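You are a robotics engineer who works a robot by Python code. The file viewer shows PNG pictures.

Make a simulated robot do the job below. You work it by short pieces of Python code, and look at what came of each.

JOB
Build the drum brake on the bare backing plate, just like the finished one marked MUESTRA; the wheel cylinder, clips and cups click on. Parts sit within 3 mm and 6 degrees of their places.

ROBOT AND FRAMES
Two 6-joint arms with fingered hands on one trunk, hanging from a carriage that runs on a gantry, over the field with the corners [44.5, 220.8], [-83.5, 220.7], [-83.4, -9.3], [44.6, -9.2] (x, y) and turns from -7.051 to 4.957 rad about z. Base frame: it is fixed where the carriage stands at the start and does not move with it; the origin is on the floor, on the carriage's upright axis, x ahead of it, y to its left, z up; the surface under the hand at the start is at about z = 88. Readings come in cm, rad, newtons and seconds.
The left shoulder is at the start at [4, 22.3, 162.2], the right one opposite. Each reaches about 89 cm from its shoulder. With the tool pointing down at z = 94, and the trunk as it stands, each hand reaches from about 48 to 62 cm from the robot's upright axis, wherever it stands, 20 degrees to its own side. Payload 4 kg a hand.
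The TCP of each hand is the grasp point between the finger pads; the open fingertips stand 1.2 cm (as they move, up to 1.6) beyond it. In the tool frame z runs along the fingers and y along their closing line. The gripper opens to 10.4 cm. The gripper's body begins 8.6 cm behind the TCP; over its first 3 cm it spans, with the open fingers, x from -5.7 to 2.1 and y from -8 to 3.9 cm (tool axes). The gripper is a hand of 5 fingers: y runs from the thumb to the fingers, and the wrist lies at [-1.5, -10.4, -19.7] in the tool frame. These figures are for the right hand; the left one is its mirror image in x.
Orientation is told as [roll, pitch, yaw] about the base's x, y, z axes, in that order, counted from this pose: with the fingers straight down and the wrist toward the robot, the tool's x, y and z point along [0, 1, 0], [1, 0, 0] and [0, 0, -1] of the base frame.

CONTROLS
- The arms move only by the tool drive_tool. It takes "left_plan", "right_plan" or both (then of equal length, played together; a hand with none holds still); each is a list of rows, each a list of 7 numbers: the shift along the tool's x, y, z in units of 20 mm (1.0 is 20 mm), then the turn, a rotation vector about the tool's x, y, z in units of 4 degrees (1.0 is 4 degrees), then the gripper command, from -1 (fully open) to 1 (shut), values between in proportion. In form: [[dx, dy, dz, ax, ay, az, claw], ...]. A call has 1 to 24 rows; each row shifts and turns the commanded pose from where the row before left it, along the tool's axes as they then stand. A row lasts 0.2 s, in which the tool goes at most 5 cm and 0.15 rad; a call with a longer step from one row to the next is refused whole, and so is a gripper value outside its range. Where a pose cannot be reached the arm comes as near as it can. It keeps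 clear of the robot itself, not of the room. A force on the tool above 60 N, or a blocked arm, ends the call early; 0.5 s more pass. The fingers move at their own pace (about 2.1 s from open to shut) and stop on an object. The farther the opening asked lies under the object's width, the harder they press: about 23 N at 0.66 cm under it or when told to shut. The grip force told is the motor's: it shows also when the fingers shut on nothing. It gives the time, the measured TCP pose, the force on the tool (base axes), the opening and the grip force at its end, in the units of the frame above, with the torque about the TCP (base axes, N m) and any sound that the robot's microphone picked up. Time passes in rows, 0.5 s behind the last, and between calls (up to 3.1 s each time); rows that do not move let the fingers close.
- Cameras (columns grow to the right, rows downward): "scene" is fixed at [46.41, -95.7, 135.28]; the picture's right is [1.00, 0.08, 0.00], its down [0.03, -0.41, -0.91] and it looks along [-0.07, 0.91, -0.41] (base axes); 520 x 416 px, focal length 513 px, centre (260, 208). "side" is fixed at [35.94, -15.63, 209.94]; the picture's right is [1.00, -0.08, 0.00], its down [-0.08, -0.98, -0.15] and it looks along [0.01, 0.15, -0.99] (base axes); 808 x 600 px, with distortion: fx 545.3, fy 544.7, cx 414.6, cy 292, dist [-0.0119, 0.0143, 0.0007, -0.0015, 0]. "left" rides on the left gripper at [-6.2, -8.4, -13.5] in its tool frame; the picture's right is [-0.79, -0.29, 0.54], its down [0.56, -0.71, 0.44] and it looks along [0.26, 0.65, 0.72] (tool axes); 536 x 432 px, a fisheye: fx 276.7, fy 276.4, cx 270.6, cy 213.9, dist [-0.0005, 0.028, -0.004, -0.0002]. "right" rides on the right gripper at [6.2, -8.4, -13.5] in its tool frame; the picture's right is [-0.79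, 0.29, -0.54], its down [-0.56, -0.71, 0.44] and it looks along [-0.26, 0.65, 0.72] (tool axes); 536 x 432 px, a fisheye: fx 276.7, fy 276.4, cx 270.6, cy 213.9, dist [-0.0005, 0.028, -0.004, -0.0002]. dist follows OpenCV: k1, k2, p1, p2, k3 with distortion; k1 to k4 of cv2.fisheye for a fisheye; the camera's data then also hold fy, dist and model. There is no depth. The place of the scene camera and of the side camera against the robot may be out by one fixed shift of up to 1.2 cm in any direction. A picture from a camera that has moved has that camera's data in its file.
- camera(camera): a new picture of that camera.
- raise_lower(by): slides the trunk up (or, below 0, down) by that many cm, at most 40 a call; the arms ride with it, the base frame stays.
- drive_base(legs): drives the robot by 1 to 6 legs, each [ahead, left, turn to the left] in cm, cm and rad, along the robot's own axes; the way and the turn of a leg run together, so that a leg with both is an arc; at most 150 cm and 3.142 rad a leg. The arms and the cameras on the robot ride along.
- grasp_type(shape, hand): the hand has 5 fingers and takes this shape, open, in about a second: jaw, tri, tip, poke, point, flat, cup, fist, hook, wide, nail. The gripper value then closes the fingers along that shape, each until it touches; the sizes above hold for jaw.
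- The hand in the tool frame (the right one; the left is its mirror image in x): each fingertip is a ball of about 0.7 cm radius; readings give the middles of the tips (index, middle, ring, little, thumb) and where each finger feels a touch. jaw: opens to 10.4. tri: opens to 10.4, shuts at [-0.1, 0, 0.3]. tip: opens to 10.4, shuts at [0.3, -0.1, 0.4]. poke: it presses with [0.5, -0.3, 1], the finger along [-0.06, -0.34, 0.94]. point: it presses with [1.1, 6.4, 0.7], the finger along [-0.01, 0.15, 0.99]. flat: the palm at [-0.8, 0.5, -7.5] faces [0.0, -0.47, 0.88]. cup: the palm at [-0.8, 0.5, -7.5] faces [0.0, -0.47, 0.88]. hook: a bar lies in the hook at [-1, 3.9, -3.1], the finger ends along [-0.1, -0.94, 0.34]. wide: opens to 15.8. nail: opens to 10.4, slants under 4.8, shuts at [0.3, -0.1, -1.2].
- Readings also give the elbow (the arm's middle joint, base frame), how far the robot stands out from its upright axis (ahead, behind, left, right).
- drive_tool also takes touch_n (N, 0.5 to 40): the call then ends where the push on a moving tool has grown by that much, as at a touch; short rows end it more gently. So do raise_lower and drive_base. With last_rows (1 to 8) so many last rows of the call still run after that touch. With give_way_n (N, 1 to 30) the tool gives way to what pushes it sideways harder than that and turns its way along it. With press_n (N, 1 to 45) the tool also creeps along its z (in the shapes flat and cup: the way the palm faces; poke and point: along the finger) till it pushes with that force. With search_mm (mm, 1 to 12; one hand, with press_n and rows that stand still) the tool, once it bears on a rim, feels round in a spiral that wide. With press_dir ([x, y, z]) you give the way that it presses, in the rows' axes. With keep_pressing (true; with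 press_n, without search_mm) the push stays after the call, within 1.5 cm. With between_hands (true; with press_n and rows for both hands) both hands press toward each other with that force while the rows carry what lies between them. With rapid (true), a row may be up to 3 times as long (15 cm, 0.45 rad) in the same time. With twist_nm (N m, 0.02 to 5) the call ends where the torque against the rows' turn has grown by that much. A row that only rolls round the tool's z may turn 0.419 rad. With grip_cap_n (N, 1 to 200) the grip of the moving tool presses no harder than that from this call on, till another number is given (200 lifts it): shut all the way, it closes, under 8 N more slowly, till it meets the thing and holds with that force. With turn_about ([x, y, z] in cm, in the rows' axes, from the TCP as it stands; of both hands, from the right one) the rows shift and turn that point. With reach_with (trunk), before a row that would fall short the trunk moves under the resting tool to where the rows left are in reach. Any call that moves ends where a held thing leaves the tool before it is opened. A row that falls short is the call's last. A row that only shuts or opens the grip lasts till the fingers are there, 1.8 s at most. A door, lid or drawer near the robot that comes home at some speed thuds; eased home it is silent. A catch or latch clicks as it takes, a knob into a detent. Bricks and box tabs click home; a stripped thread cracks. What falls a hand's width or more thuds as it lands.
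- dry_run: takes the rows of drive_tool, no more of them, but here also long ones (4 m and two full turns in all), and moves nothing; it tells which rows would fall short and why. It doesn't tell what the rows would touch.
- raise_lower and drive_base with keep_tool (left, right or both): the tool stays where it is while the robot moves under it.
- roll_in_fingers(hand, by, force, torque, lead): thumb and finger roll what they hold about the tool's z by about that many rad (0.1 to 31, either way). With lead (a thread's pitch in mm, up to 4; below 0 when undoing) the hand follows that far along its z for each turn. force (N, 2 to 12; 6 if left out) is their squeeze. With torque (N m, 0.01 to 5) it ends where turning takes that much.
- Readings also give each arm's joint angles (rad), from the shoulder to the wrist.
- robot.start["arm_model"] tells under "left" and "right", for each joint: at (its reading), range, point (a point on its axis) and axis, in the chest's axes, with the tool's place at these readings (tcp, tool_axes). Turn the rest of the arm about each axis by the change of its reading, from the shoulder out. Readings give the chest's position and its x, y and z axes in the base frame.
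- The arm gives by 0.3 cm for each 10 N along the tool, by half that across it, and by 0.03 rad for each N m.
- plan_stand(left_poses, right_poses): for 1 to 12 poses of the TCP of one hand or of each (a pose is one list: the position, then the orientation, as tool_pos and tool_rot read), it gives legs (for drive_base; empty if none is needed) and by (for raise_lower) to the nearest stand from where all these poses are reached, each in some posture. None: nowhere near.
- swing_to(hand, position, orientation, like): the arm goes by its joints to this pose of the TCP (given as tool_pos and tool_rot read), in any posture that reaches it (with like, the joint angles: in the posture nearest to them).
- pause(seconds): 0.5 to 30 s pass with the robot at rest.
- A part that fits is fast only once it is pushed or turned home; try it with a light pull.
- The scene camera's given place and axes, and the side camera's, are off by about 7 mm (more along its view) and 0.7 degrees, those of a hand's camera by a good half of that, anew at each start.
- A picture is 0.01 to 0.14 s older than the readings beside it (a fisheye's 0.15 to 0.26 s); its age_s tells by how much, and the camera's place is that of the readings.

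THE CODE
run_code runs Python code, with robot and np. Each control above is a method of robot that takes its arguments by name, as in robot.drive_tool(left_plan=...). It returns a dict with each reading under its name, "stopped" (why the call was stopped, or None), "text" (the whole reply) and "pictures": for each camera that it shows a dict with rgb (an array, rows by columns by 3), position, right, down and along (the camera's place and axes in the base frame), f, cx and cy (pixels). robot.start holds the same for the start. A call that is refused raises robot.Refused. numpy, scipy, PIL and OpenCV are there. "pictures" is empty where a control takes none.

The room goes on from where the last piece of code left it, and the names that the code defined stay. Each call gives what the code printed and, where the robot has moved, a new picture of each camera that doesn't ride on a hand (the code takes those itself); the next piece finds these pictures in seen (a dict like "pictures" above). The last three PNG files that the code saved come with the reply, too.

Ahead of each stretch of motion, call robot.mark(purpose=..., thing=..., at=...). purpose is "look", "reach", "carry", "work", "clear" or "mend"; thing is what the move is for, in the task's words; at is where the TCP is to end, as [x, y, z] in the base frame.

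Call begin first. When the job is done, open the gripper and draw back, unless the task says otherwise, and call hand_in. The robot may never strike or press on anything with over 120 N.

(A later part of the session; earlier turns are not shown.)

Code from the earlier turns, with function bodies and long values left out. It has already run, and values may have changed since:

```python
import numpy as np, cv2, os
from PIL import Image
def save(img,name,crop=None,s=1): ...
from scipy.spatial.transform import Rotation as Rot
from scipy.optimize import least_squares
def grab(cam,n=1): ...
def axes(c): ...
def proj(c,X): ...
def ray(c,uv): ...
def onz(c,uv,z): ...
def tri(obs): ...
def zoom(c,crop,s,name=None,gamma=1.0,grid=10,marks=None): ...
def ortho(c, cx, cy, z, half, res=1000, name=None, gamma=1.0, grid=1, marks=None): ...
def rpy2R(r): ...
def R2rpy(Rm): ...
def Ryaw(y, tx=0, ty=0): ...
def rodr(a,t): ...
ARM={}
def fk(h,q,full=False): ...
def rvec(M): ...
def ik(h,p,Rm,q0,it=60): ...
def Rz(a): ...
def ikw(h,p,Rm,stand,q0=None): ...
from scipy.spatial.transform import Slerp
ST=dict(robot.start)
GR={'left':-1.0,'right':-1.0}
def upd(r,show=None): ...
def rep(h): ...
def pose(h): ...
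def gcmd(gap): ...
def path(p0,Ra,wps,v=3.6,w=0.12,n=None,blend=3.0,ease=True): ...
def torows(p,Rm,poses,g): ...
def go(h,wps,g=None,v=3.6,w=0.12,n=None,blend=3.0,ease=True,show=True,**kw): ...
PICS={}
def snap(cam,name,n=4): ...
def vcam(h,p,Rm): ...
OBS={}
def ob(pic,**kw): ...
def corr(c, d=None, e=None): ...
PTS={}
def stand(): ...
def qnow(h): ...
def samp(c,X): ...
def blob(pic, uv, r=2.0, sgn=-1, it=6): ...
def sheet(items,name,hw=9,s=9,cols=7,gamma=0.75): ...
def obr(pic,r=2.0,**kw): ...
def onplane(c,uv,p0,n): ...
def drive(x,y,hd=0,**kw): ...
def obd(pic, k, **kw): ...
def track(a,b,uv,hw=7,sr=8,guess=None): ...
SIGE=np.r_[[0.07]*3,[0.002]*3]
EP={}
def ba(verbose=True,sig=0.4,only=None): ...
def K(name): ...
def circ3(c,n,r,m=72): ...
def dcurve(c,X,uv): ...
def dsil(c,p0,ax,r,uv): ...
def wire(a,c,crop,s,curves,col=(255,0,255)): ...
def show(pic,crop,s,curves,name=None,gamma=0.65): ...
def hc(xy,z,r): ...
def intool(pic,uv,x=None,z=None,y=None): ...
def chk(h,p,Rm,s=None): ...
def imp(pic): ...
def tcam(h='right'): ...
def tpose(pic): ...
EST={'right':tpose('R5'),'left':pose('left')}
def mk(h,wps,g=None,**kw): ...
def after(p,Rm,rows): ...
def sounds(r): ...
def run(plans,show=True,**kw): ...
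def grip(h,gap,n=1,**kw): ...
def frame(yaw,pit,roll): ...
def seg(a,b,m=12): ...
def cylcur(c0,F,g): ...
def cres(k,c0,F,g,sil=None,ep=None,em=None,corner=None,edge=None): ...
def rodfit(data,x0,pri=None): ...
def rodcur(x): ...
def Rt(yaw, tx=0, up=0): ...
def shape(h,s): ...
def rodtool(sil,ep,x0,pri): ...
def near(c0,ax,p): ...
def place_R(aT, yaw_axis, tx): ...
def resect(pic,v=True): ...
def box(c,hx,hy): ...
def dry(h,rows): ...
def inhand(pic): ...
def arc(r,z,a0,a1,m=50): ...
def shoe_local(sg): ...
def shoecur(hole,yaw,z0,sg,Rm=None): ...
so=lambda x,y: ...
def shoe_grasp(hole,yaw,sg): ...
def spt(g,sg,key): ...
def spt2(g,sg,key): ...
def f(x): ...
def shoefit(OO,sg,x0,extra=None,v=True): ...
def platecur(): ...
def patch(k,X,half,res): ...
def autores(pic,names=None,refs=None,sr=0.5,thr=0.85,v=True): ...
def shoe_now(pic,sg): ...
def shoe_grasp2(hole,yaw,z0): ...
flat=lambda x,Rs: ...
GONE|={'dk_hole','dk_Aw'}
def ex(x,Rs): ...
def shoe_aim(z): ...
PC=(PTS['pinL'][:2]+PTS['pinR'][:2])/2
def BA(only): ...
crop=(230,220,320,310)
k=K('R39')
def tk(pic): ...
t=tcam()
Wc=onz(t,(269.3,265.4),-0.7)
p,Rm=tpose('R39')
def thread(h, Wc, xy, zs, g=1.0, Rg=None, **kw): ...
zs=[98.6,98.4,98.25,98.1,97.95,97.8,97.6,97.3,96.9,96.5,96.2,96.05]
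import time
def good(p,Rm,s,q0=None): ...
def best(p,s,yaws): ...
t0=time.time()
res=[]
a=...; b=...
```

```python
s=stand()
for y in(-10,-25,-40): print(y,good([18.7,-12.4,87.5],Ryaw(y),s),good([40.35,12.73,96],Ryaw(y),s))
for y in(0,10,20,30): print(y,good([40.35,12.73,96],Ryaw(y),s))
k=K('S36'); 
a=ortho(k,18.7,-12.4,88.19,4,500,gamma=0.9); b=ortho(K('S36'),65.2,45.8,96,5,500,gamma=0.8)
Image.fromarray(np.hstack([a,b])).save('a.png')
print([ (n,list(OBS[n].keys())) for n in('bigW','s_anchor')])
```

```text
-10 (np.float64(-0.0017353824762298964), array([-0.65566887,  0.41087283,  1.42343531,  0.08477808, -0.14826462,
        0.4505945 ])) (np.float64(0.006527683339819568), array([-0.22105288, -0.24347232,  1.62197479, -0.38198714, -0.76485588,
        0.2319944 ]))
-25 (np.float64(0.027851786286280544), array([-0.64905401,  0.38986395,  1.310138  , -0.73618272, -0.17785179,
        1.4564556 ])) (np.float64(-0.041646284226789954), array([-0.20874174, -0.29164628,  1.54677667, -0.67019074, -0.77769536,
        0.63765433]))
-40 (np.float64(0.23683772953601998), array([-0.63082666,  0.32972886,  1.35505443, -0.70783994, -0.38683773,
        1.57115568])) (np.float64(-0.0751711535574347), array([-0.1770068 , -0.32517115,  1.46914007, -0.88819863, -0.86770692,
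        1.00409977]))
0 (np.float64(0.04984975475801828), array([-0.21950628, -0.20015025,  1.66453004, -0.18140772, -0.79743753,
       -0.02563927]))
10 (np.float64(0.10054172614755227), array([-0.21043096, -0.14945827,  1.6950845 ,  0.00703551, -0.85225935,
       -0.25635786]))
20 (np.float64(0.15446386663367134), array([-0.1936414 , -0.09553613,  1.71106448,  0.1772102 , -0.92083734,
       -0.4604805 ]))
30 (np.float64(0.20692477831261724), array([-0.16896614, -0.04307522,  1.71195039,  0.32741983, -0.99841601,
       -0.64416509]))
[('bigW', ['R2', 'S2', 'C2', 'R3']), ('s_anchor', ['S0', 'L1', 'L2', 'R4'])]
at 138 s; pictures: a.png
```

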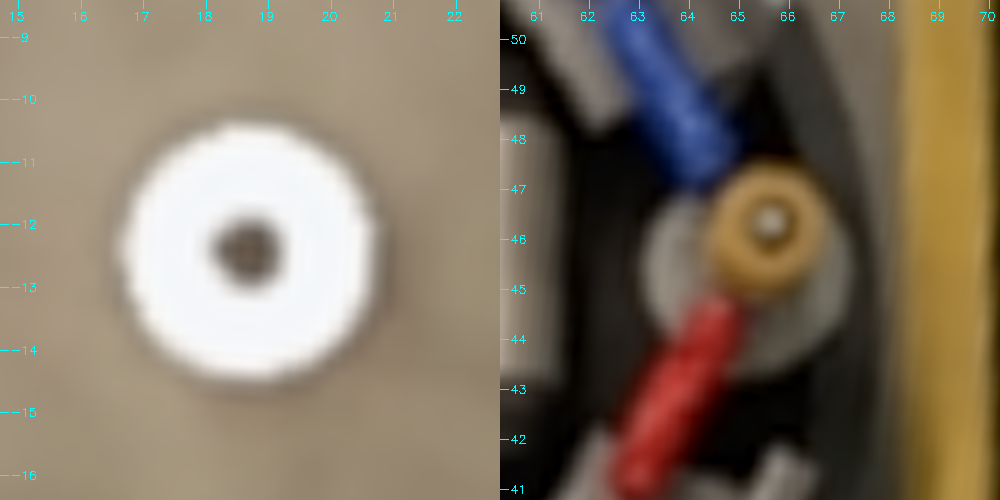

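```python
def pcheck(h,rows,s=None,start=None,q=None,v=True):
    p,Rm=EST[h] if start is None else start; s=stand() if s is None else s; q=qnow(h) if q is None else q; Q=[]; ok=True
    for r in rows:
        p,Rm=after(p,Rm,[r]); q,o,mg=ikw(h,p,Rm,s,q); ok&=bool(o); Q.append(np.r_[q,mg])
    Q=np.array(Q); dq=np.abs(np.diff(Q[:,:6],axis=0)).max() if len(Q)>1 else 0
    if v: print('ik ok',ok,'n',len(rows),'min margin %.2f  min q2 %.2f  min|q5| %.2f  min elbow %.2f  max step %.2f'%(Q[:,6].min(),Q[:,1].min(),np.abs(Q[:,4]).min(),Q[:,2].min(),dq))
    return ok and Q[:,1].min()>-0.13 and np.abs(Q[:,4]).min()>0.2 and Q[:,6].min()>0.05 and dq<0.45
EST['right']=tpose('R40'); p,Rm=EST['right']
Rg=Ryaw(-48); M=np.array([0.45,-0.15,0])
tgt=np.r_[PTS['bigW'][:2],90.3]-Rg@M
poses=[(p+[0,0,z],Rm) for z in (0,0,0.6,1.8)]
ps=path(poses[-1][0],Rm,[(np.r_[p[:2],100.5],None),(np.r_[tgt[:2]+[3,4],99.5],Ryaw(-42)),(tgt,Rg)],v=3.4,blend=3)
g=[gcmd(2.5)]*5+list(np.linspace(gcmd(2.5),gcmd(4.75),5))+[gcmd(4.75)]*(len(ps)-6)
rows=torows(p,Rm,poses+ps,g)
if pcheck('right',rows) and dry('right',rows):
    robot.mark(purpose='clear',thing='hold-down washer',at=(p+[0,0,1.8]).round(2).tolist())
    run({'right':rows[:2]})
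    snap('right','R41')
    zoom(PICS['R41'],(220,210,320,310),9,'a.png',gamma=0.8,grid=10)
    print(ST['right_fingertips'])
```

```text
ik ok True n 15 min margin 0.39  min q2 0.06  min|q5| 0.57  min elbow 1.51  max step 0.20
  > right_mean force: [-0.27, -0.25, 0.02]
  > right joints allow a turn about the tool's z of: [2.618, -2.618]
right t 139.8 pos [29.78, 2.32, 95.88] rpy [ 0.2 -0.3 -9.6] F [0.9, -0.4, 0.1] gap 2.55 grip 0.0 q [-0.52  0.06  0.    1.84 -0.12 -0.68  0.28]
   read - aim [ 0.01 -0.09  0.01  0.09  0.01  0.01] T [-0.01, 0.02, -0.02]
[[0.86, 1.9, -1.06], [-1.01, -0.4, -4.89], [-2.66, -0.75, -5.72], [-4.22, -1.03, -6.33], [0.05, -2.09, -1.37]]
at 140 s; pictures: scene, side, a.png
```

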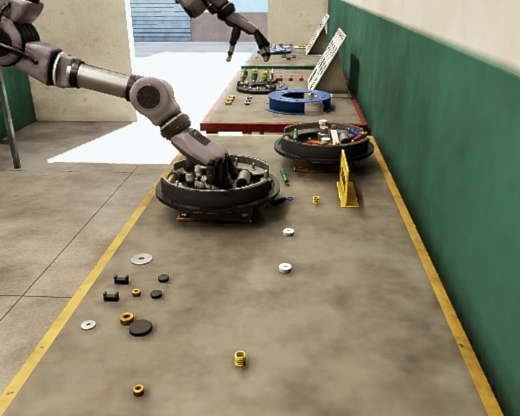

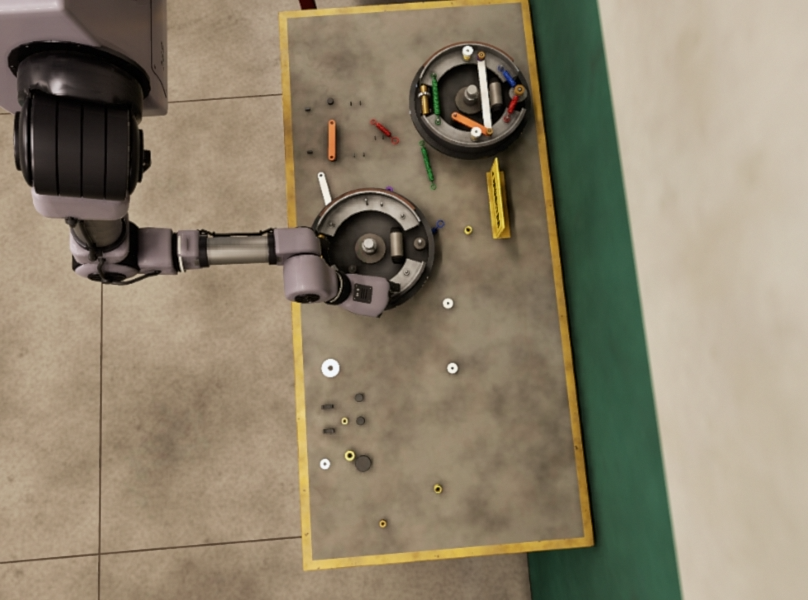

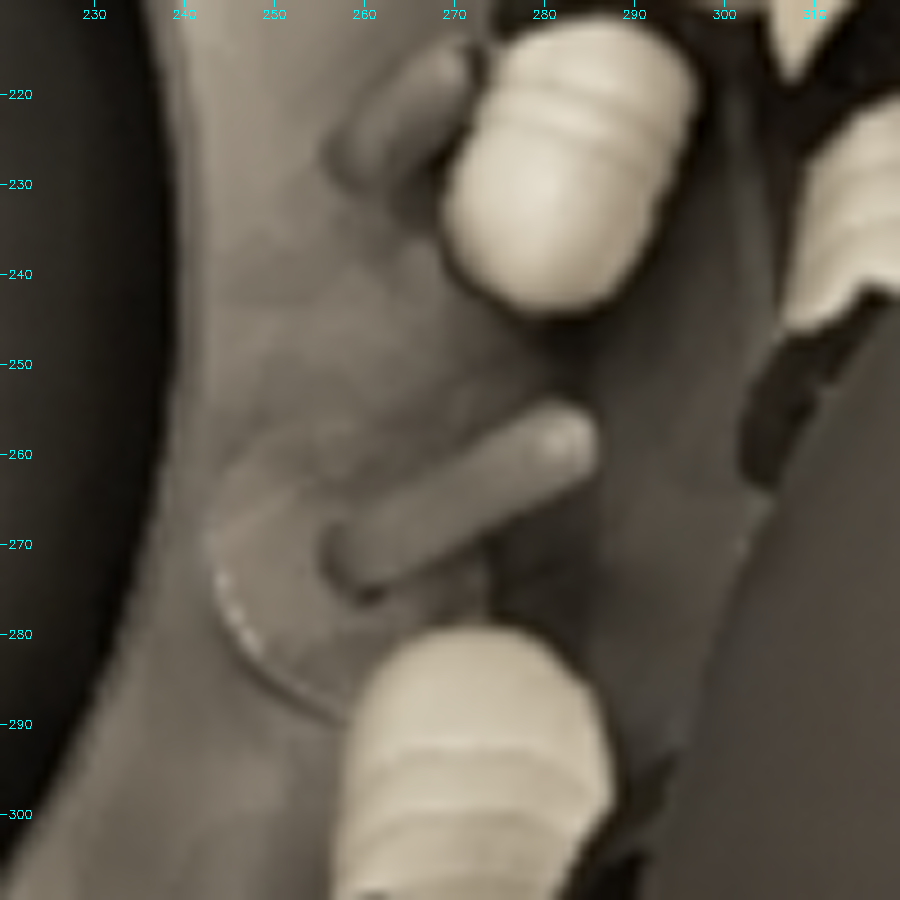

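```python
autores('R41'); print('pinR pred',proj(K('R41'),PTS['pinR']), 'washer z', [ (z,proj(K('R41'),np.r_[PTS['pinR'][:2],z]).round(1)) for z in(95.0,95.2,95.4)])
robot.mark(purpose='reach',thing='big anchor washer',at=tgt.round(2).tolist())
run({'right':rows[2:]})
snap('right','R42'); print(ST['right_fingertips']); autores('R42')
Image.fromarray(PICS['R42']['rgb']).save('b.png')
k=K('R42')
ortho(k,18.7,-12.4,88.19,4,700,'a.png',gamma=0.9,marks=[PTS['bigW'][:2]])
```

```text
R41 [-0.04 -0.08 -0.02] [0.1  0.   0.06] {'anchor': 0.1, 'post': 0.1, 'clipB': 0.2, 'lugiR': 0.4, 'rd_strut': 0.7, 'rd_top': 0.1, 'dk_top': 0.8}
pinR pred [[283.03518392 258.38717526]] washer z [(95.0, array([[256.1, 273.3]])), (95.2, array([[257.7, 272.4]])), (95.4, array([[259.3, 271.5]]))]
  > right joints allow a turn about the tool's z of: [2.094, -0.524]
right t 142.9 pos [18.3, -12.61, 90.26] rpy [ -0.1  -0.2 -48. ] F [-0.7, 0.5, -0.4] gap 4.75 grip 0.0 q [-0.68  0.33  0.    1.51 -0.61 -0.56  1.58]
   read - aim [-0.15  0.22 -0.04 -0.2  -0.03  0.04] T [-0.02, 0.0, 0.03]
[[0.86, 3.01, -1.25], [-0.97, -0.35, -4.7], [-2.59, -0.73, -5.45], [-4.22, -0.86, -6.21], [0.17, -3.1, -1.29]]
R42 [-0.06 -0.05 -0.07] [ 0.09 -0.15 -0.  ] {'cupA': 0.2, 'cupB': 0.3}
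at 143 s; pictures: scene, side, b.png, a.png
```

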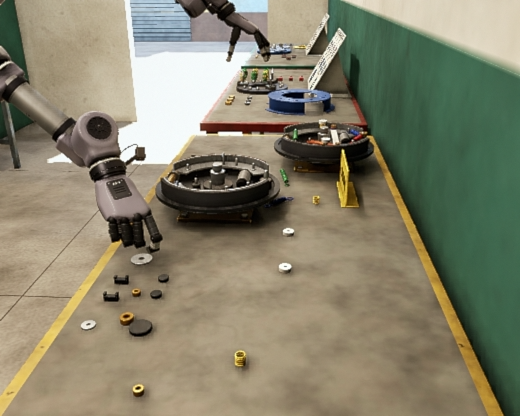

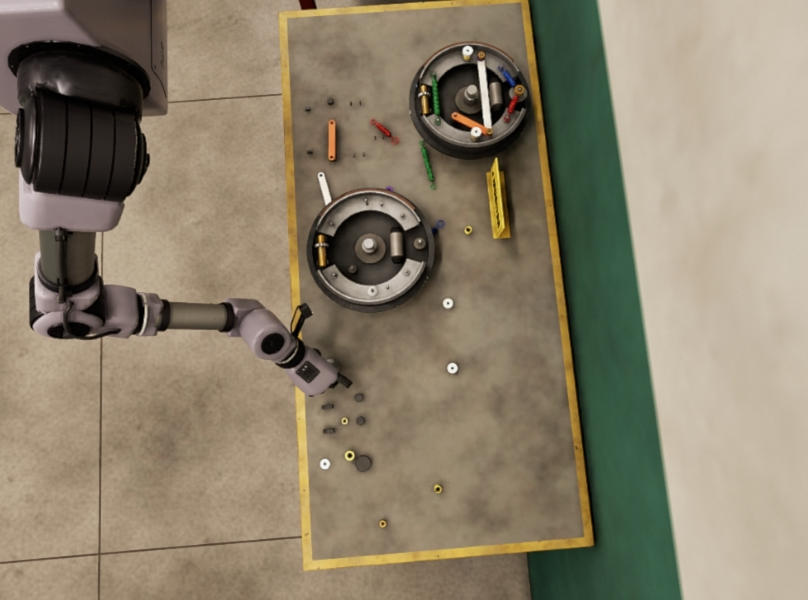

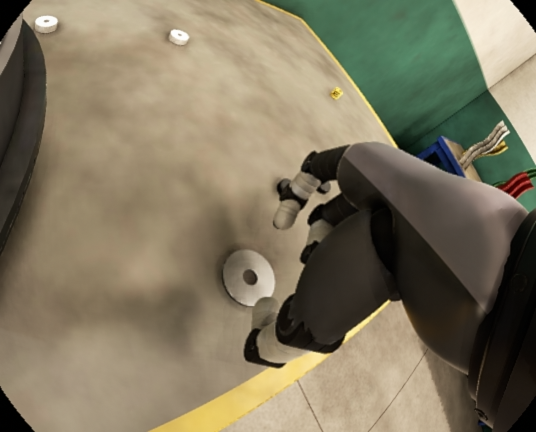

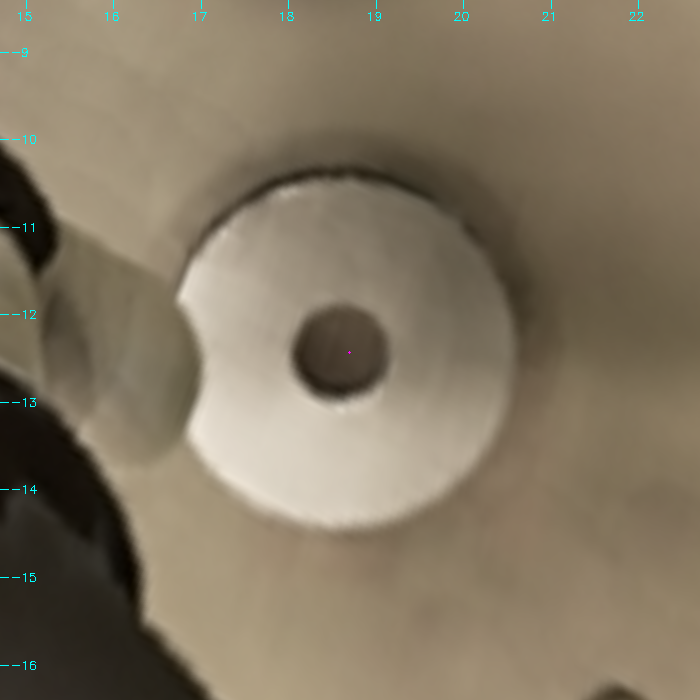

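```python
def nailpick(c,M,zb=87.45,cap=5,Rg=None,pn=3,still=3,shut=True):
    p,Rm=EST['right']; Rg=Rm if Rg is None else Rg
    tg=np.r_[c[:2],0]-Rg@np.r_[M[:2],0]; tg[2]=zb+0.3
    mid=np.r_[tg[:2],min(p[2],tg[2]+1.0)]
    go('right',[(mid,Rg),(tg,Rg)],v=1.2,blend=0.5,show=False)
    run({'right':[[0,0,0,0,0,0,GR['right']]]*still},press_n=pn)
    if shut: 
        grip('right',0,grip_cap_n=cap,press_n=pn); print(ST['right_fingertips'])
EST['right']=tpose('R42')
robot.mark(purpose='reach',thing='big anchor washer',at=[18.3,-12.8,87.5])
nailpick(np.array([18.6,-12.43]),np.array([0.47,-0.05]))
GONE.add('bigW')
snap('right','R43'); autores('R43')
zoom(PICS['R43'],(210,200,330,320),8,'a.png',gamma=0.8,grid=10)
```

```text
> right joints allow a turn about the tool's z of: [2.269, -4.189]
  > right_mean force: [0.1, 0.16, 0.91]
  > right_touch: [[1.27, 2.54, -0.45], -, -, -, [0.52, -2.65, -0.48]]
  > right joints allow a turn about the tool's z of: [2.269, -4.189]
right t 144.9 pos [18.34, -12.9, 87.68] rpy [ -0.1  -0.2 -48. ] F [-0.6, 0.2, 3.7] gap 4.76 grip 0.1 q [-0.62  0.31  0.    1.36 -0.71 -0.48  1.66]
   read - aim [ 0.06 -0.12 -0.07 -0.03 -0.1   0.02] T [-0.04, -0.02, 0.02]
  > right_touch: [[1.01, 1.85, -0.55], -, -, -, [0.32, -2.12, -0.59]]
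  > right joints allow a turn about the tool's z of: [2.269, -4.189]
right t 145.6 pos [18.35, -12.87, 87.68] rpy [ -0.1  -0.2 -48. ] F [-0.7, 0.6, 4.5] gap 3.75 grip 0.4 q [-0.62  0.31  0.    1.36 -0.71 -0.48  1.66]
   read - aim [0.01 0.03 0.   0.   0.   0.  ] T [0.02, -0.01, -0.03]
[[0.77, 2.41, -1.2], [-0.97, -0.35, -4.7], [-2.59, -0.73, -5.45], [-4.22, -0.86, -6.21], [-0.02, -2.58, -1.3]]
R43 landmarks found: ['cupB']
at 146 s; pictures: scene, side, a.png
```

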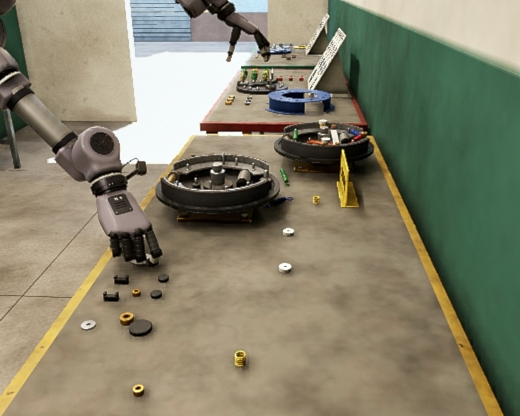

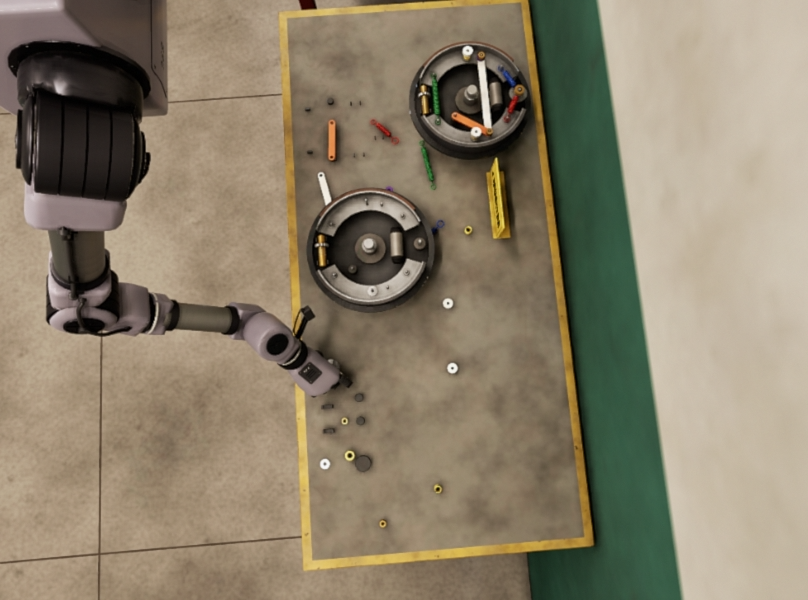

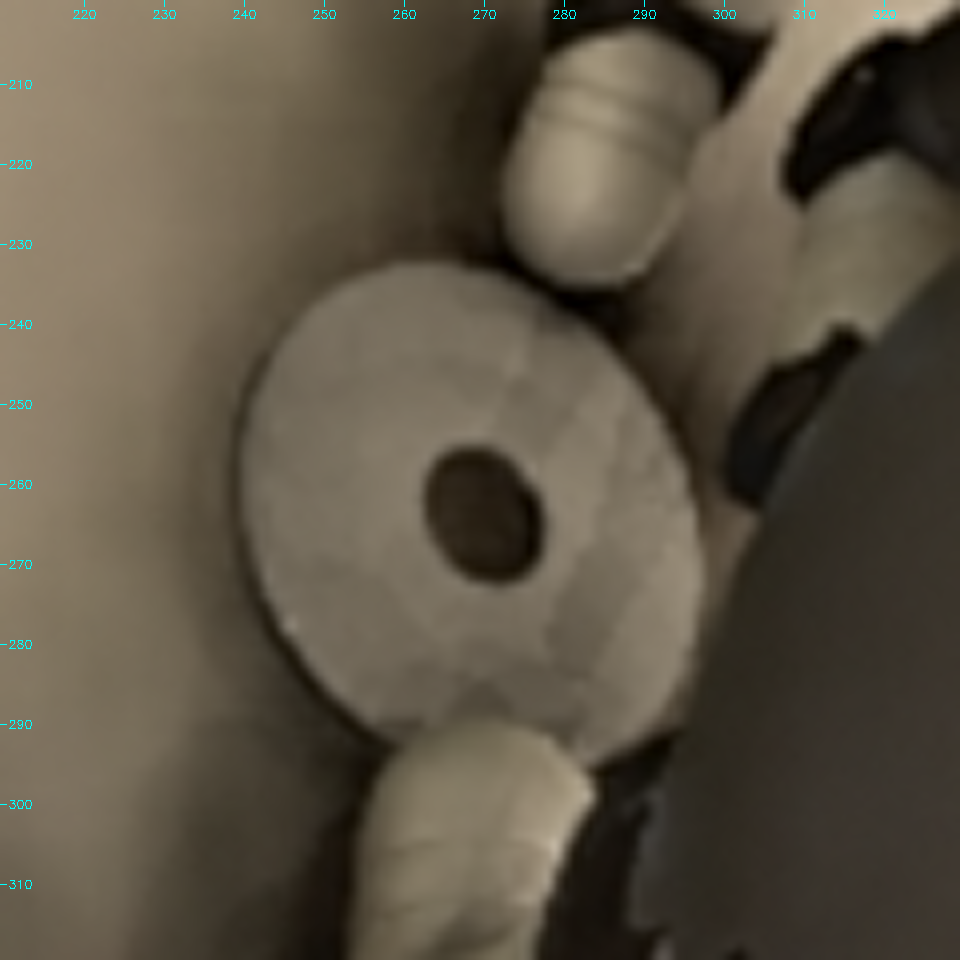

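```python
t=tcam(); Wc=onz(t,(270,263.8),-0.62); print(Wc)
def carry(h,tgt,Rg,ztrav=100.5,via=None,lift=(0.6,1.4,2.2),v=3.3,w=0.115,first_still=False,f0=0.12,f1=0.93,g=1.0):
    p,Rm=EST[h]; poses=([(p,Rm)] if first_still else [])+[(p+[0,0,z],Rm) for z in lift]
    sl=Slerp([0,1],Rot.from_matrix([Rm,Rg])); Ri=lambda f:sl(f).as_matrix()
    wps=[(np.r_[p[:2],ztrav],Ri(f0))] if via is None else [(np.array(a,float),Ri(f)) for a,f in via]
    wps+=[(np.r_[tgt[:2],max(ztrav,tgt[2]+1)],Ri(f1)),(tgt,Rg)]
    poses+=path(poses[-1][0],Rm,wps,v=v,w=w,blend=2.5)
    return torows(p,Rm,poses,g)
EST['right']=(pose('right')[0]+[-0.06,-0.05,-0.05],pose('right')[1])
Rg=Ryaw(30); tgt=PTS['anchor']+[0,0,1.2]-Rg@Wc; print(tgt)
p=EST['right'][0]
rows=carry('right',tgt,Rg,via=[(np.r_[p[:2]+[2,2],96],0.1),([26,-4,100],0.38)],ztrav=100,first_still=True)
if pcheck('right',rows) and dry('right',rows):
    robot.mark(purpose='carry',thing='big anchor washer',at=tgt.round(2).tolist())
    run({'right':rows})
    print(ST['right_fingertips'])
    snap('right','R44'); autores('R44'); k=K('R44')
    Image.fromarray(PICS['R44']['rgb']).save('b.png')
    zoom(PICS['R44'],(210,200,330,320),8,'a.png',gamma=0.8,grid=10)
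    nm=['post','pinL','pinR','rd_top','rd_strut','rd_low','dk_top','dk_strut','dk_low','cupA','grA','grB']
    sheet([('R44',n,proj(k,PTS[n])[0]) for n in nm],'c.png',hw=12,cols=4)
```

```text
[ 0.50037362 -0.09381799 -0.62      ]
[40.6815409  12.33931057 97.71886318]
ik ok True n 19 min margin 0.35  min q2 -0.05  min|q5| 0.49  min elbow 1.37  max step 0.22
  > right_touch: [[0.41, 1.82, -0.54], -, -, -, [-0.05, -2.1, -0.48]]
  > right joints allow a turn about the tool's z of: [0.524, -2.094]
right t 149.8 pos [40.76, 12.4, 97.44] rpy [ 0.2  0.3 30. ] F [-0.8, -0.1, -1.3] gap 3.23 grip 4.8 q [-0.16 -0.03  0.    1.75  0.33 -1.05 -0.62]
   read - aim [ 0.08  0.06 -0.28  0.01  0.33  0.02] T [-0.04, 0.04, 0.02]
[[0.77, 2.29, -1.26], [-1.01, -0.34, -5.7], [-2.75, -0.46, -6.38], [-4.36, -0.82, -6.84], [0.07, -2.58, -1.15]]
R44 landmarks found: ['cupA']
at 150 s; pictures: scene, side, b.png, a.png, c.png
```

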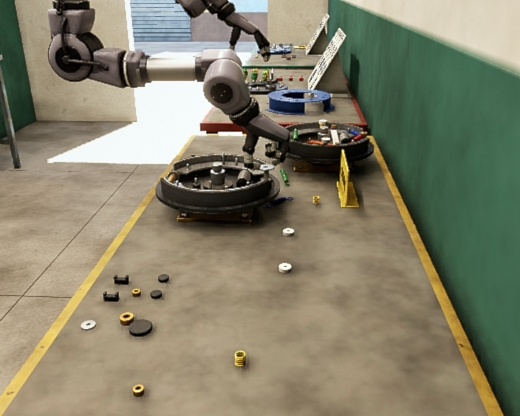

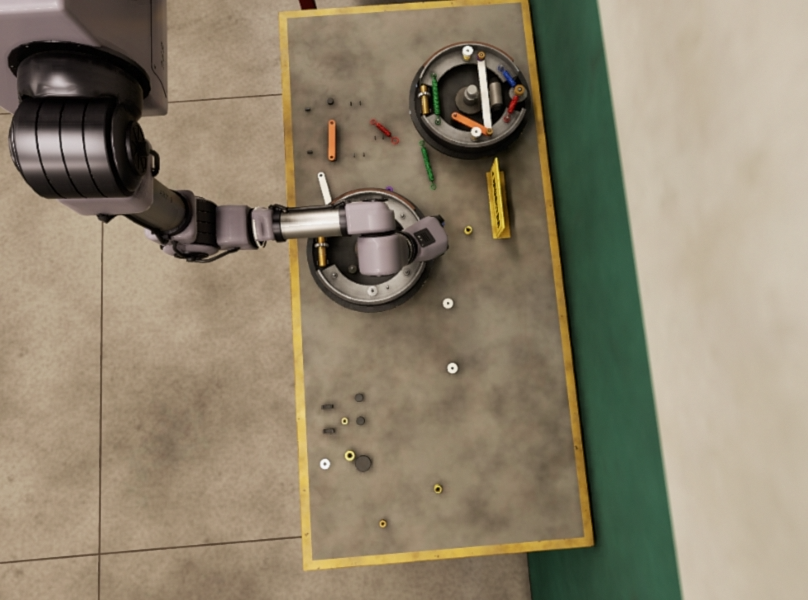

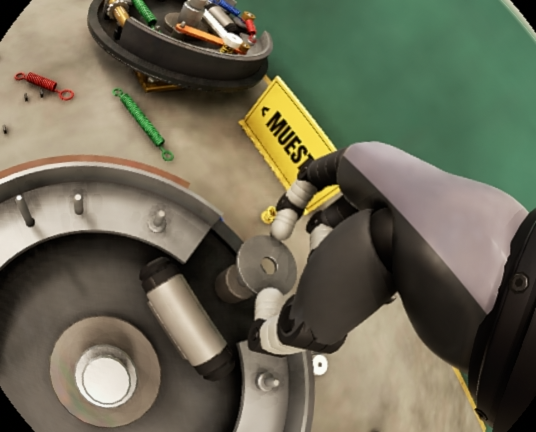

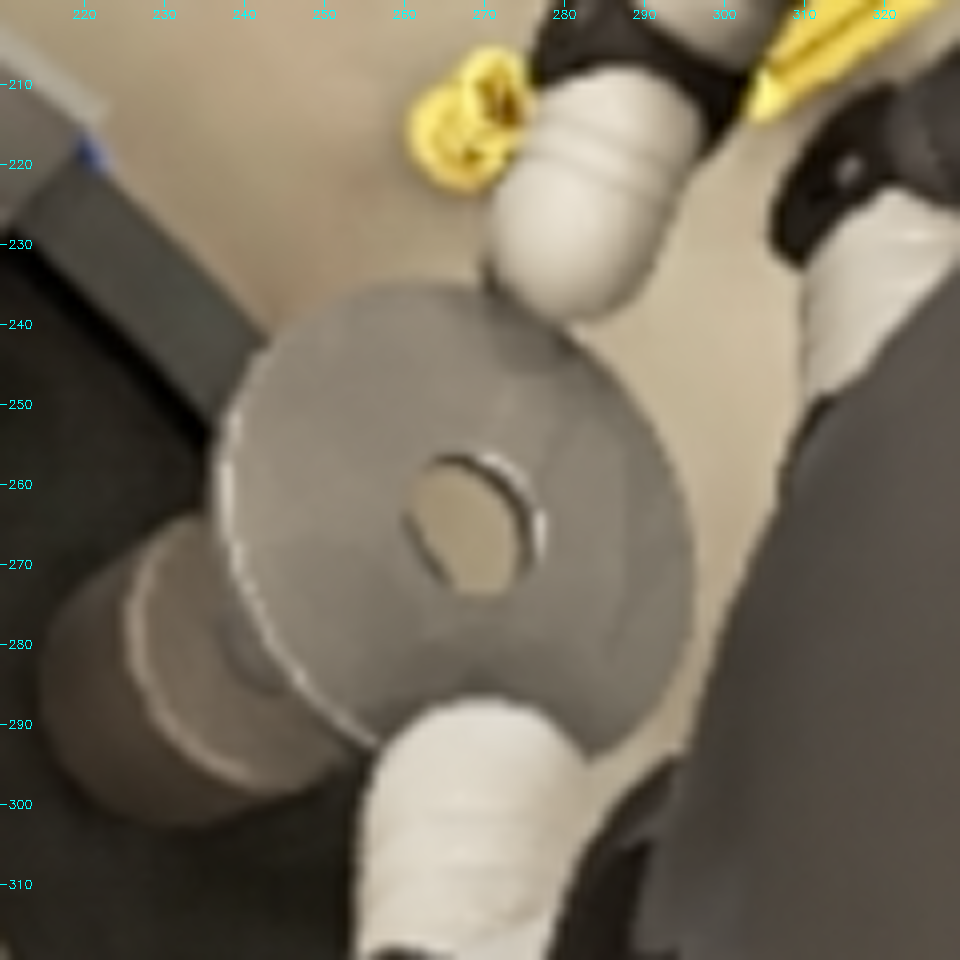

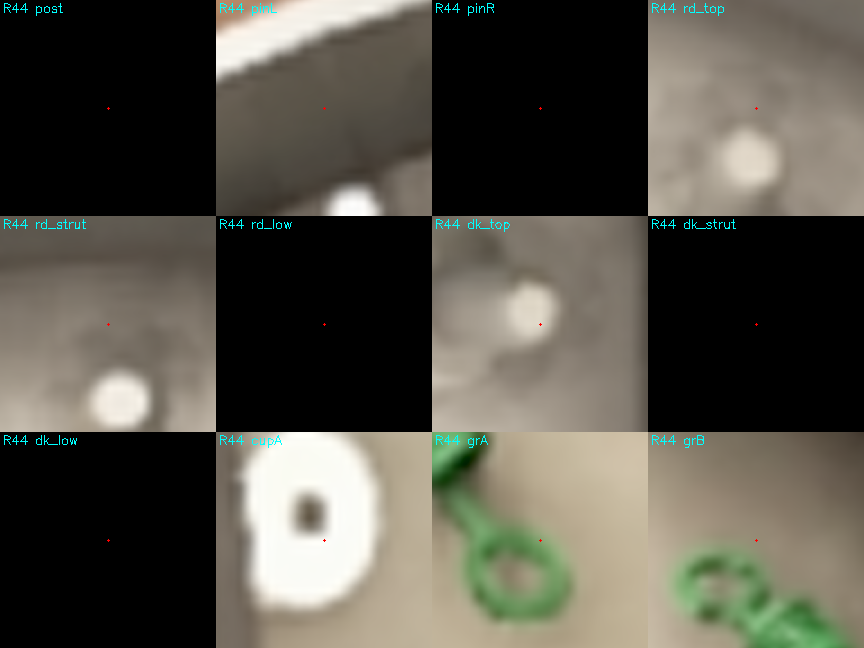

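```python
k=K('R44')
snap('right','R45'); k5=K('R45')
print(PICS['R44']['position'],PICS['R45']['position'],PICS['R44']['along'],PICS['R45']['along'],PICS['R44'].get('age_s'),PICS['R45'].get('age_s'))
print(np.abs(PICS['R44']['rgbf']-PICS['R45']['rgbf']).mean())
print(SIGE)
show('R45',(0,0,536,432),2,platecur()+[hc(PTS[n],PTS[n][2],.3) for n in('rd_top','rd_strut','dk_top','grA','grB','redBig','redSm','cupA','s_anchor','s_cupR')],'a.png')
```

```text
[ 30.58  13.54 111.05] [ 30.58  13.54 111.05] [ 0.6855  0.1001 -0.7211] [ 0.6855  0.1001 -0.7211] 0.218 0.218
1.366733
[0.07  0.07  0.07  0.002 0.002 0.002]
at 150 s; pictures: a.png
```

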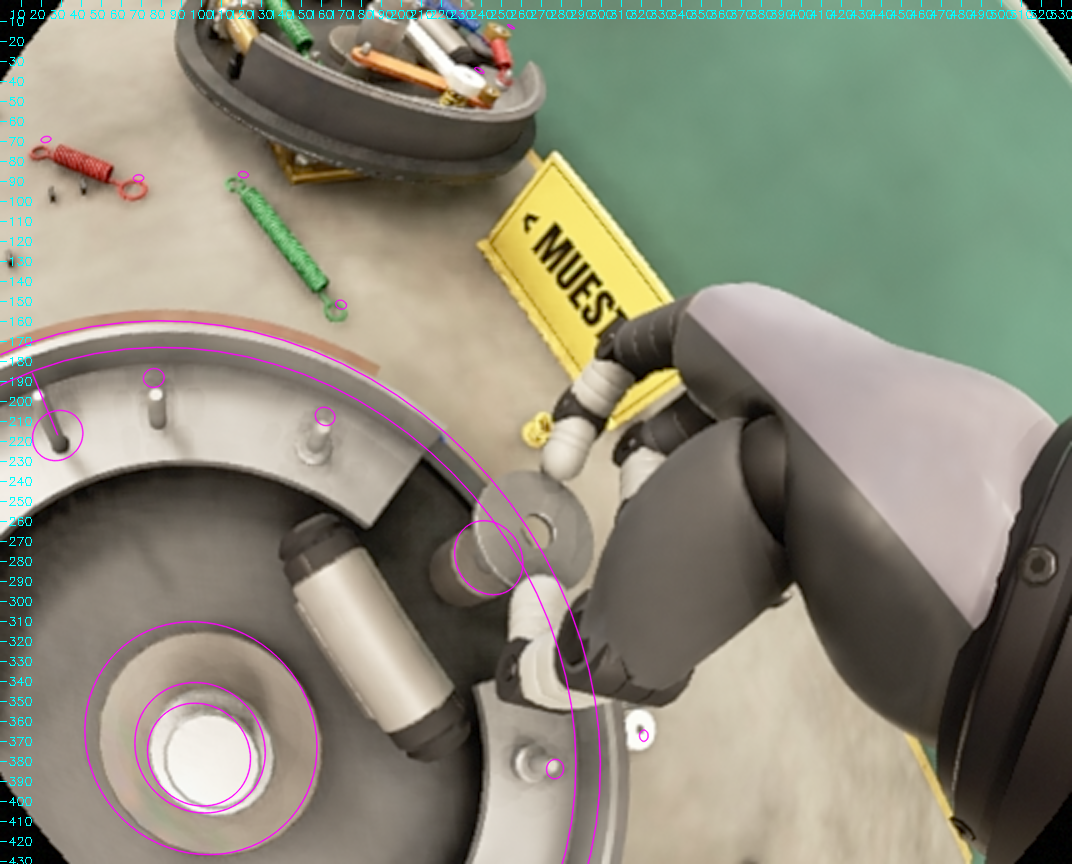

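```python
k=K('R44')
for n in OBS: OBS[n].pop('R44',None)
EP.pop('R44',None); k=K('R44')
obd('R44',k,pinL=(30,104),rd_top=(-6,50),rd_strut=(12,77),dk_top=(-8,-13),cupA=(-14,-27),grA=(-23,34),grB=(-34,47))
ob('R44',redBig=(66.3,94.2),redSm=(19.5,76))
def freeres(pic,sig=np.array([2,2,2,.05,.05,.05])):
    nm=[n for n in OBS if pic in OBS[n] and n in PTS]; X=np.array([PTS[n] for n in nm]); U=np.array([OBS[n][pic] for n in nm])
    s=least_squares(lambda e:np.r_[((proj(corr(PICS[pic],None,e),X)-U)/0.4).ravel(),e/sig],np.zeros(6),x_scale=SIGE); EP[pic]=s.x
    print(pic,s.x[:3].round(2),np.degrees(s.x[3:]).round(2),dict(zip(nm,(np.linalg.norm(s.fun[:-6].reshape(-1,2),axis=1)*.4).round(1).tolist())))
freeres('R44'); p,Rm=tpose('R44'); print(p,np.degrees(R2rpy(Rm)),pose('right')[0])
print(ST['chest position'],ST['trunk travel left (down, up)'],ST['robot x, y, heading'],ST['right_elbow'])
snap('scene','C38',6); snap('side','S37',4)
p0,R0=pose('right')
show('C38',(235,140,305,200),12,[circ3(p0+R0@Wc,[0,0,1],2.0),hc(PTS['anchor'],97.14,.4),hc(PTS['anchor'],95,1.3),hc(PC,98.34,1.08)],'b.png')
show('R44',(0,0,536,432),2,platecur()+[hc(PTS[n],PTS[n][2],.3) for n in('rd_top','rd_strut','dk_top','grA','grB','redBig','redSm','cupA','s_anchor','s_cupR')],'a.png')
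```

```text
R44 [ 0.15 -0.4  -0.49] [-0.52  0.3   0.97] {'pinL': 0.5, 'cupA': 0.5, 'redBig': 0.6, 'redSm': 0.2, 'grA': 0.2, 'grB': 0.7, 'rd_strut': 0.3, 'rd_top': 0.6, 'dk_top': 0.6}
[40.64904312 12.38252498 98.03457735] [ 0.26903747  0.32171026 28.83824935] [40.76 12.4  97.44]
[0.16, 32.9, 156.26] [-73.6, 6.4] [0.18, 33.04, -0.005] [1.66, 11.77, 121.93]
at 150 s; pictures: b.png, a.png
```

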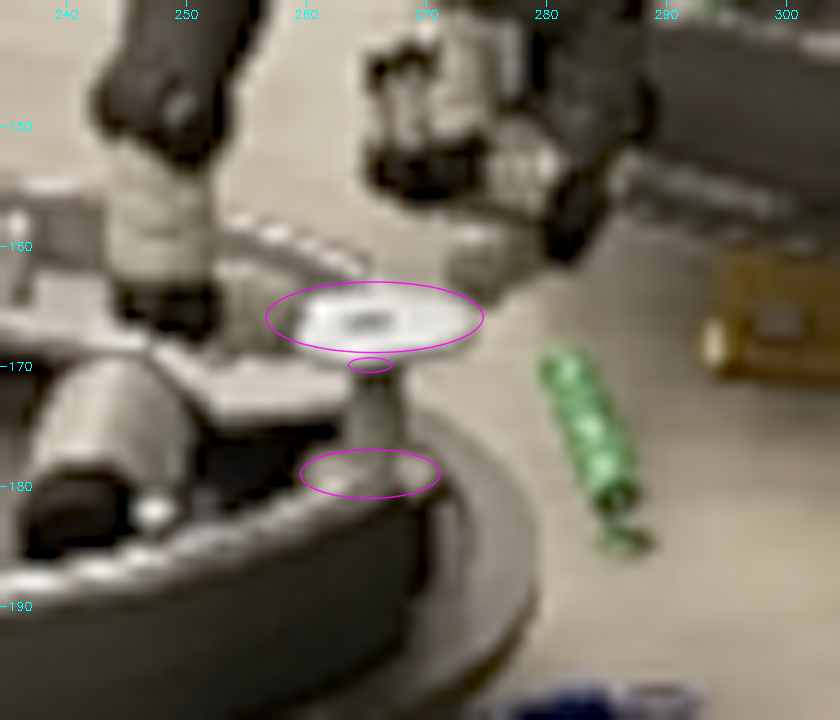

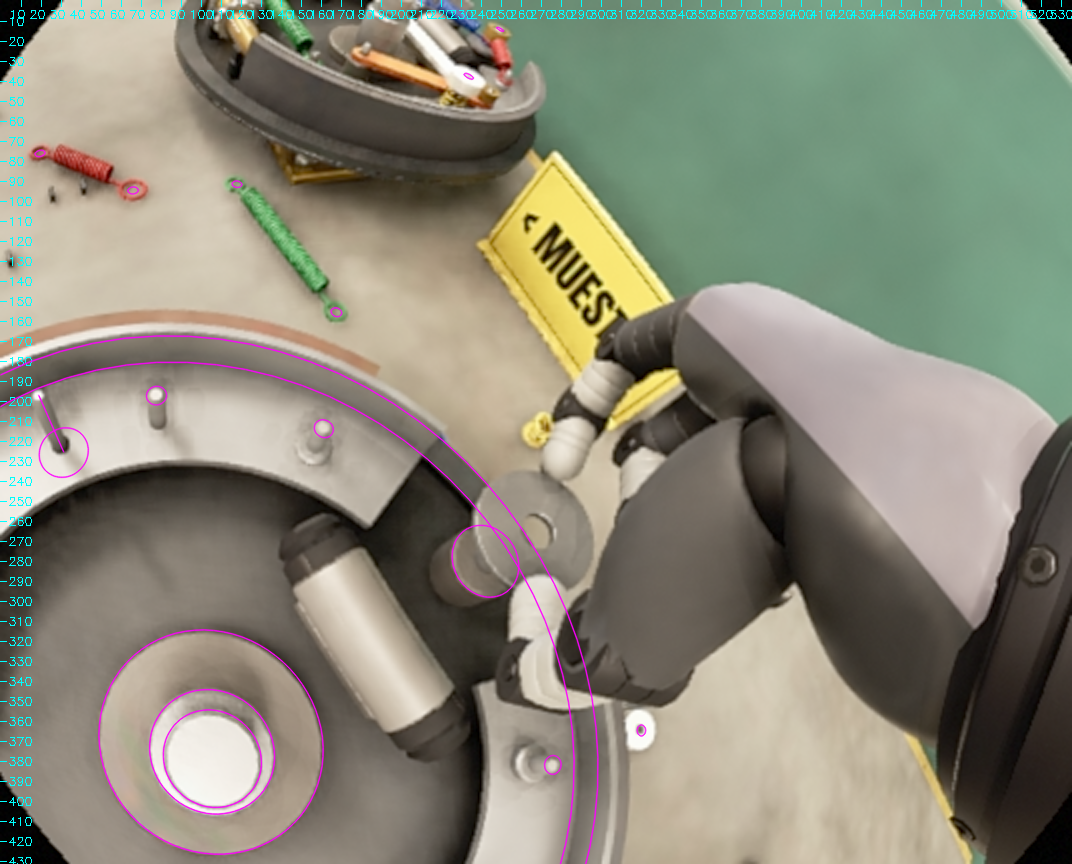

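```python
r=robot.camera(camera='right'); print({k:v for k,v in r.items() if k in('time_s','right_tool_pos','right_tool_rot')}, r['pictures']['right']['age_s'])
upd(robot.pause(seconds=0.5)); rep('right')
snap('right','R45'); print(np.abs(PICS['R44']['rgbf']-PICS['R45']['rgbf']).mean())
k=K('R45')
nm=['pinL','rd_top','rd_strut','dk_top','cupA','grA','grB','redBig','redSm','s_anchor']
sheet([('R45',n,proj(k,PTS[n])[0]) for n in nm],'c.png',hw=12,cols=5)
zoom(PICS['R45'],(210,200,330,320),8,'a.png',gamma=0.8,grid=10)
```

```text
{} 0.218
right t 150.3 pos [40.71, 12.39, 97.44] rpy [ 0.2  0.2 30. ] F [-0.7, -0.8, -0.3] gap 3.23 grip 5.2 q [-0.16 -0.03  0.    1.76  0.33 -1.04 -0.62]
12.611449
at 150 s; pictures: scene, side, c.png, a.png
```

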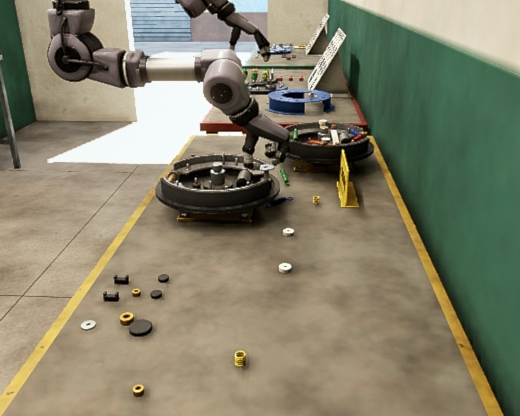

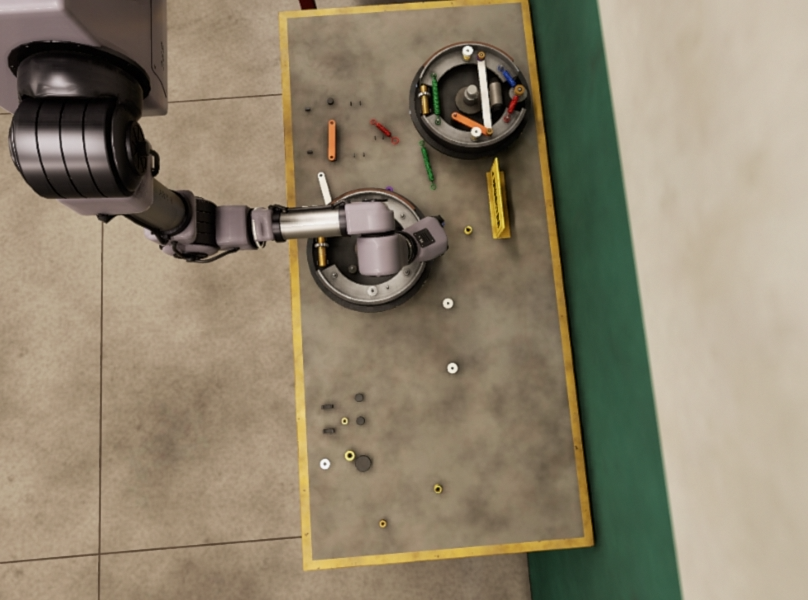

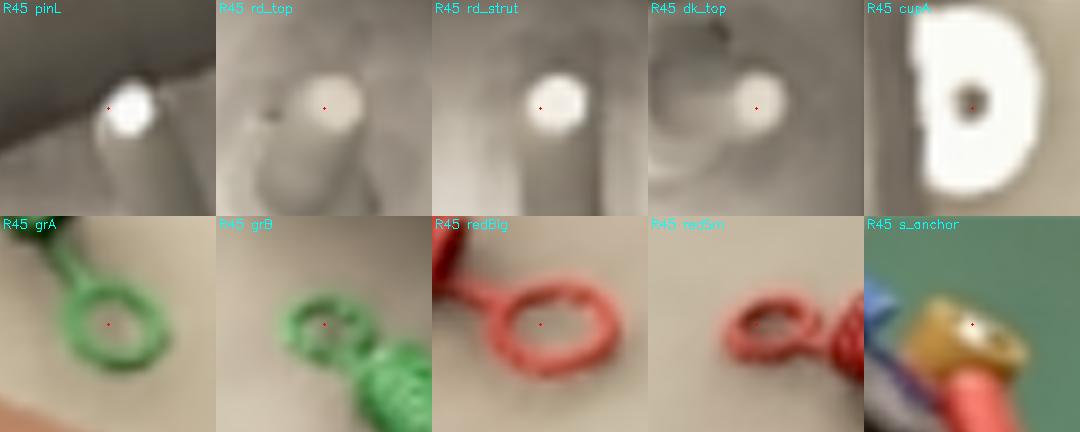

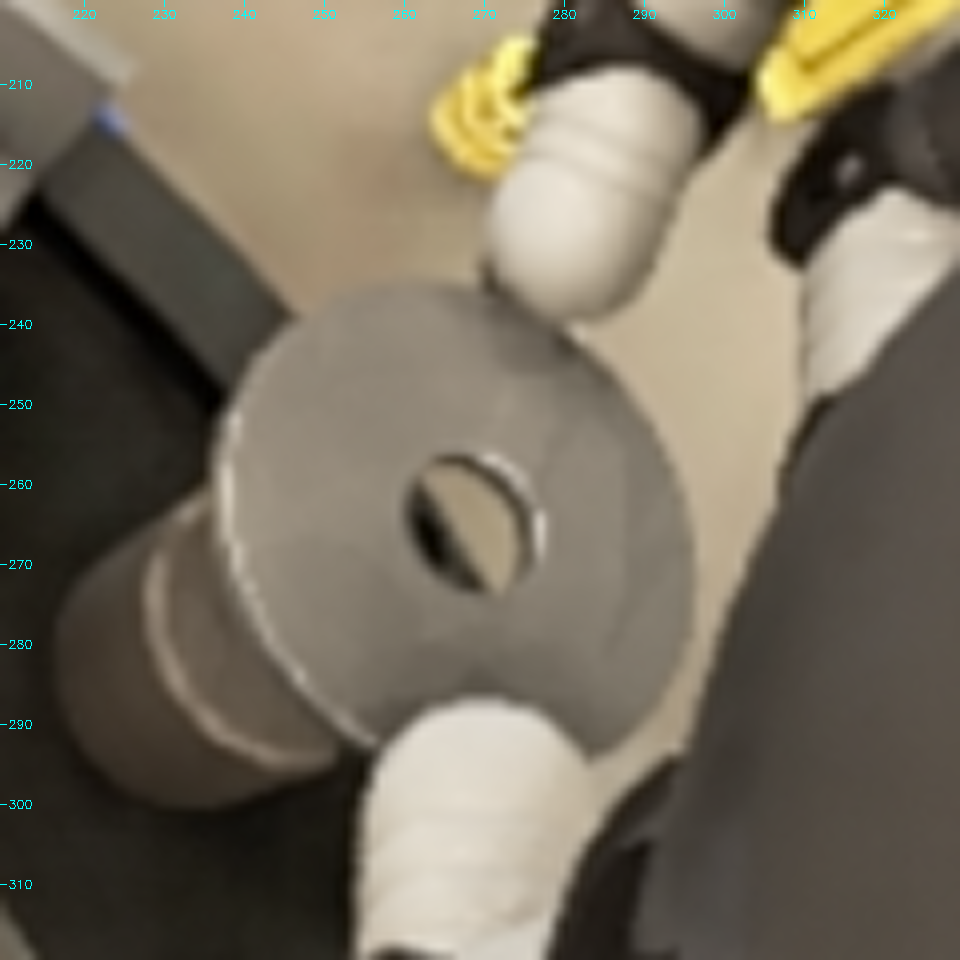

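```python
k=K('R45')
obd('R45',k,pinL=(22,1),rd_top=(9,-5),rd_strut=(16,-5),dk_top=(3,-5),cupA=(-1,-5),grA=(7,3),grB=(4,6),redBig=(14,5),redSm=(16,5),s_anchor=(2,3))
resect('R45'); EST['right']=tpose('R45'); p,Rm=EST['right']; print(p,np.degrees(R2rpy(Rm)))
Wc=onz(tcam(),(269.2,264.8),-0.62); print(Wc,'world',p+Rm@Wc,PTS['anchor'])
show('R45',(210,200,330,320),8,[hc(PTS['anchor'],95.0,1.3),hc(PTS['anchor'],95.2,1.3),hc(PTS['anchor'],97.14,.45)],'a.png')
```

```text
R45 [ 0.    0.03 -0.12] [ 0.06 -0.1  -0.01] {'pinL': 0.4, 'cupA': 0.3, 's_anchor': 0.4, 'redBig': 0.4, 'redSm': 0.5, 'grA': 0.1, 'grB': 0.5, 'rd_strut': 0.5, 'rd_top': 0.4, 'dk_top': 0.6}
[40.67087057 12.31135743 97.50899543] [ 0.10264424  0.30919092 29.92542342]
[ 0.52748058 -0.18311614 -0.62      ] world [40.25248376 12.67786994 98.13091853] [40.35010533 12.72573784 97.13886318]
at 150 s; pictures: a.png
```

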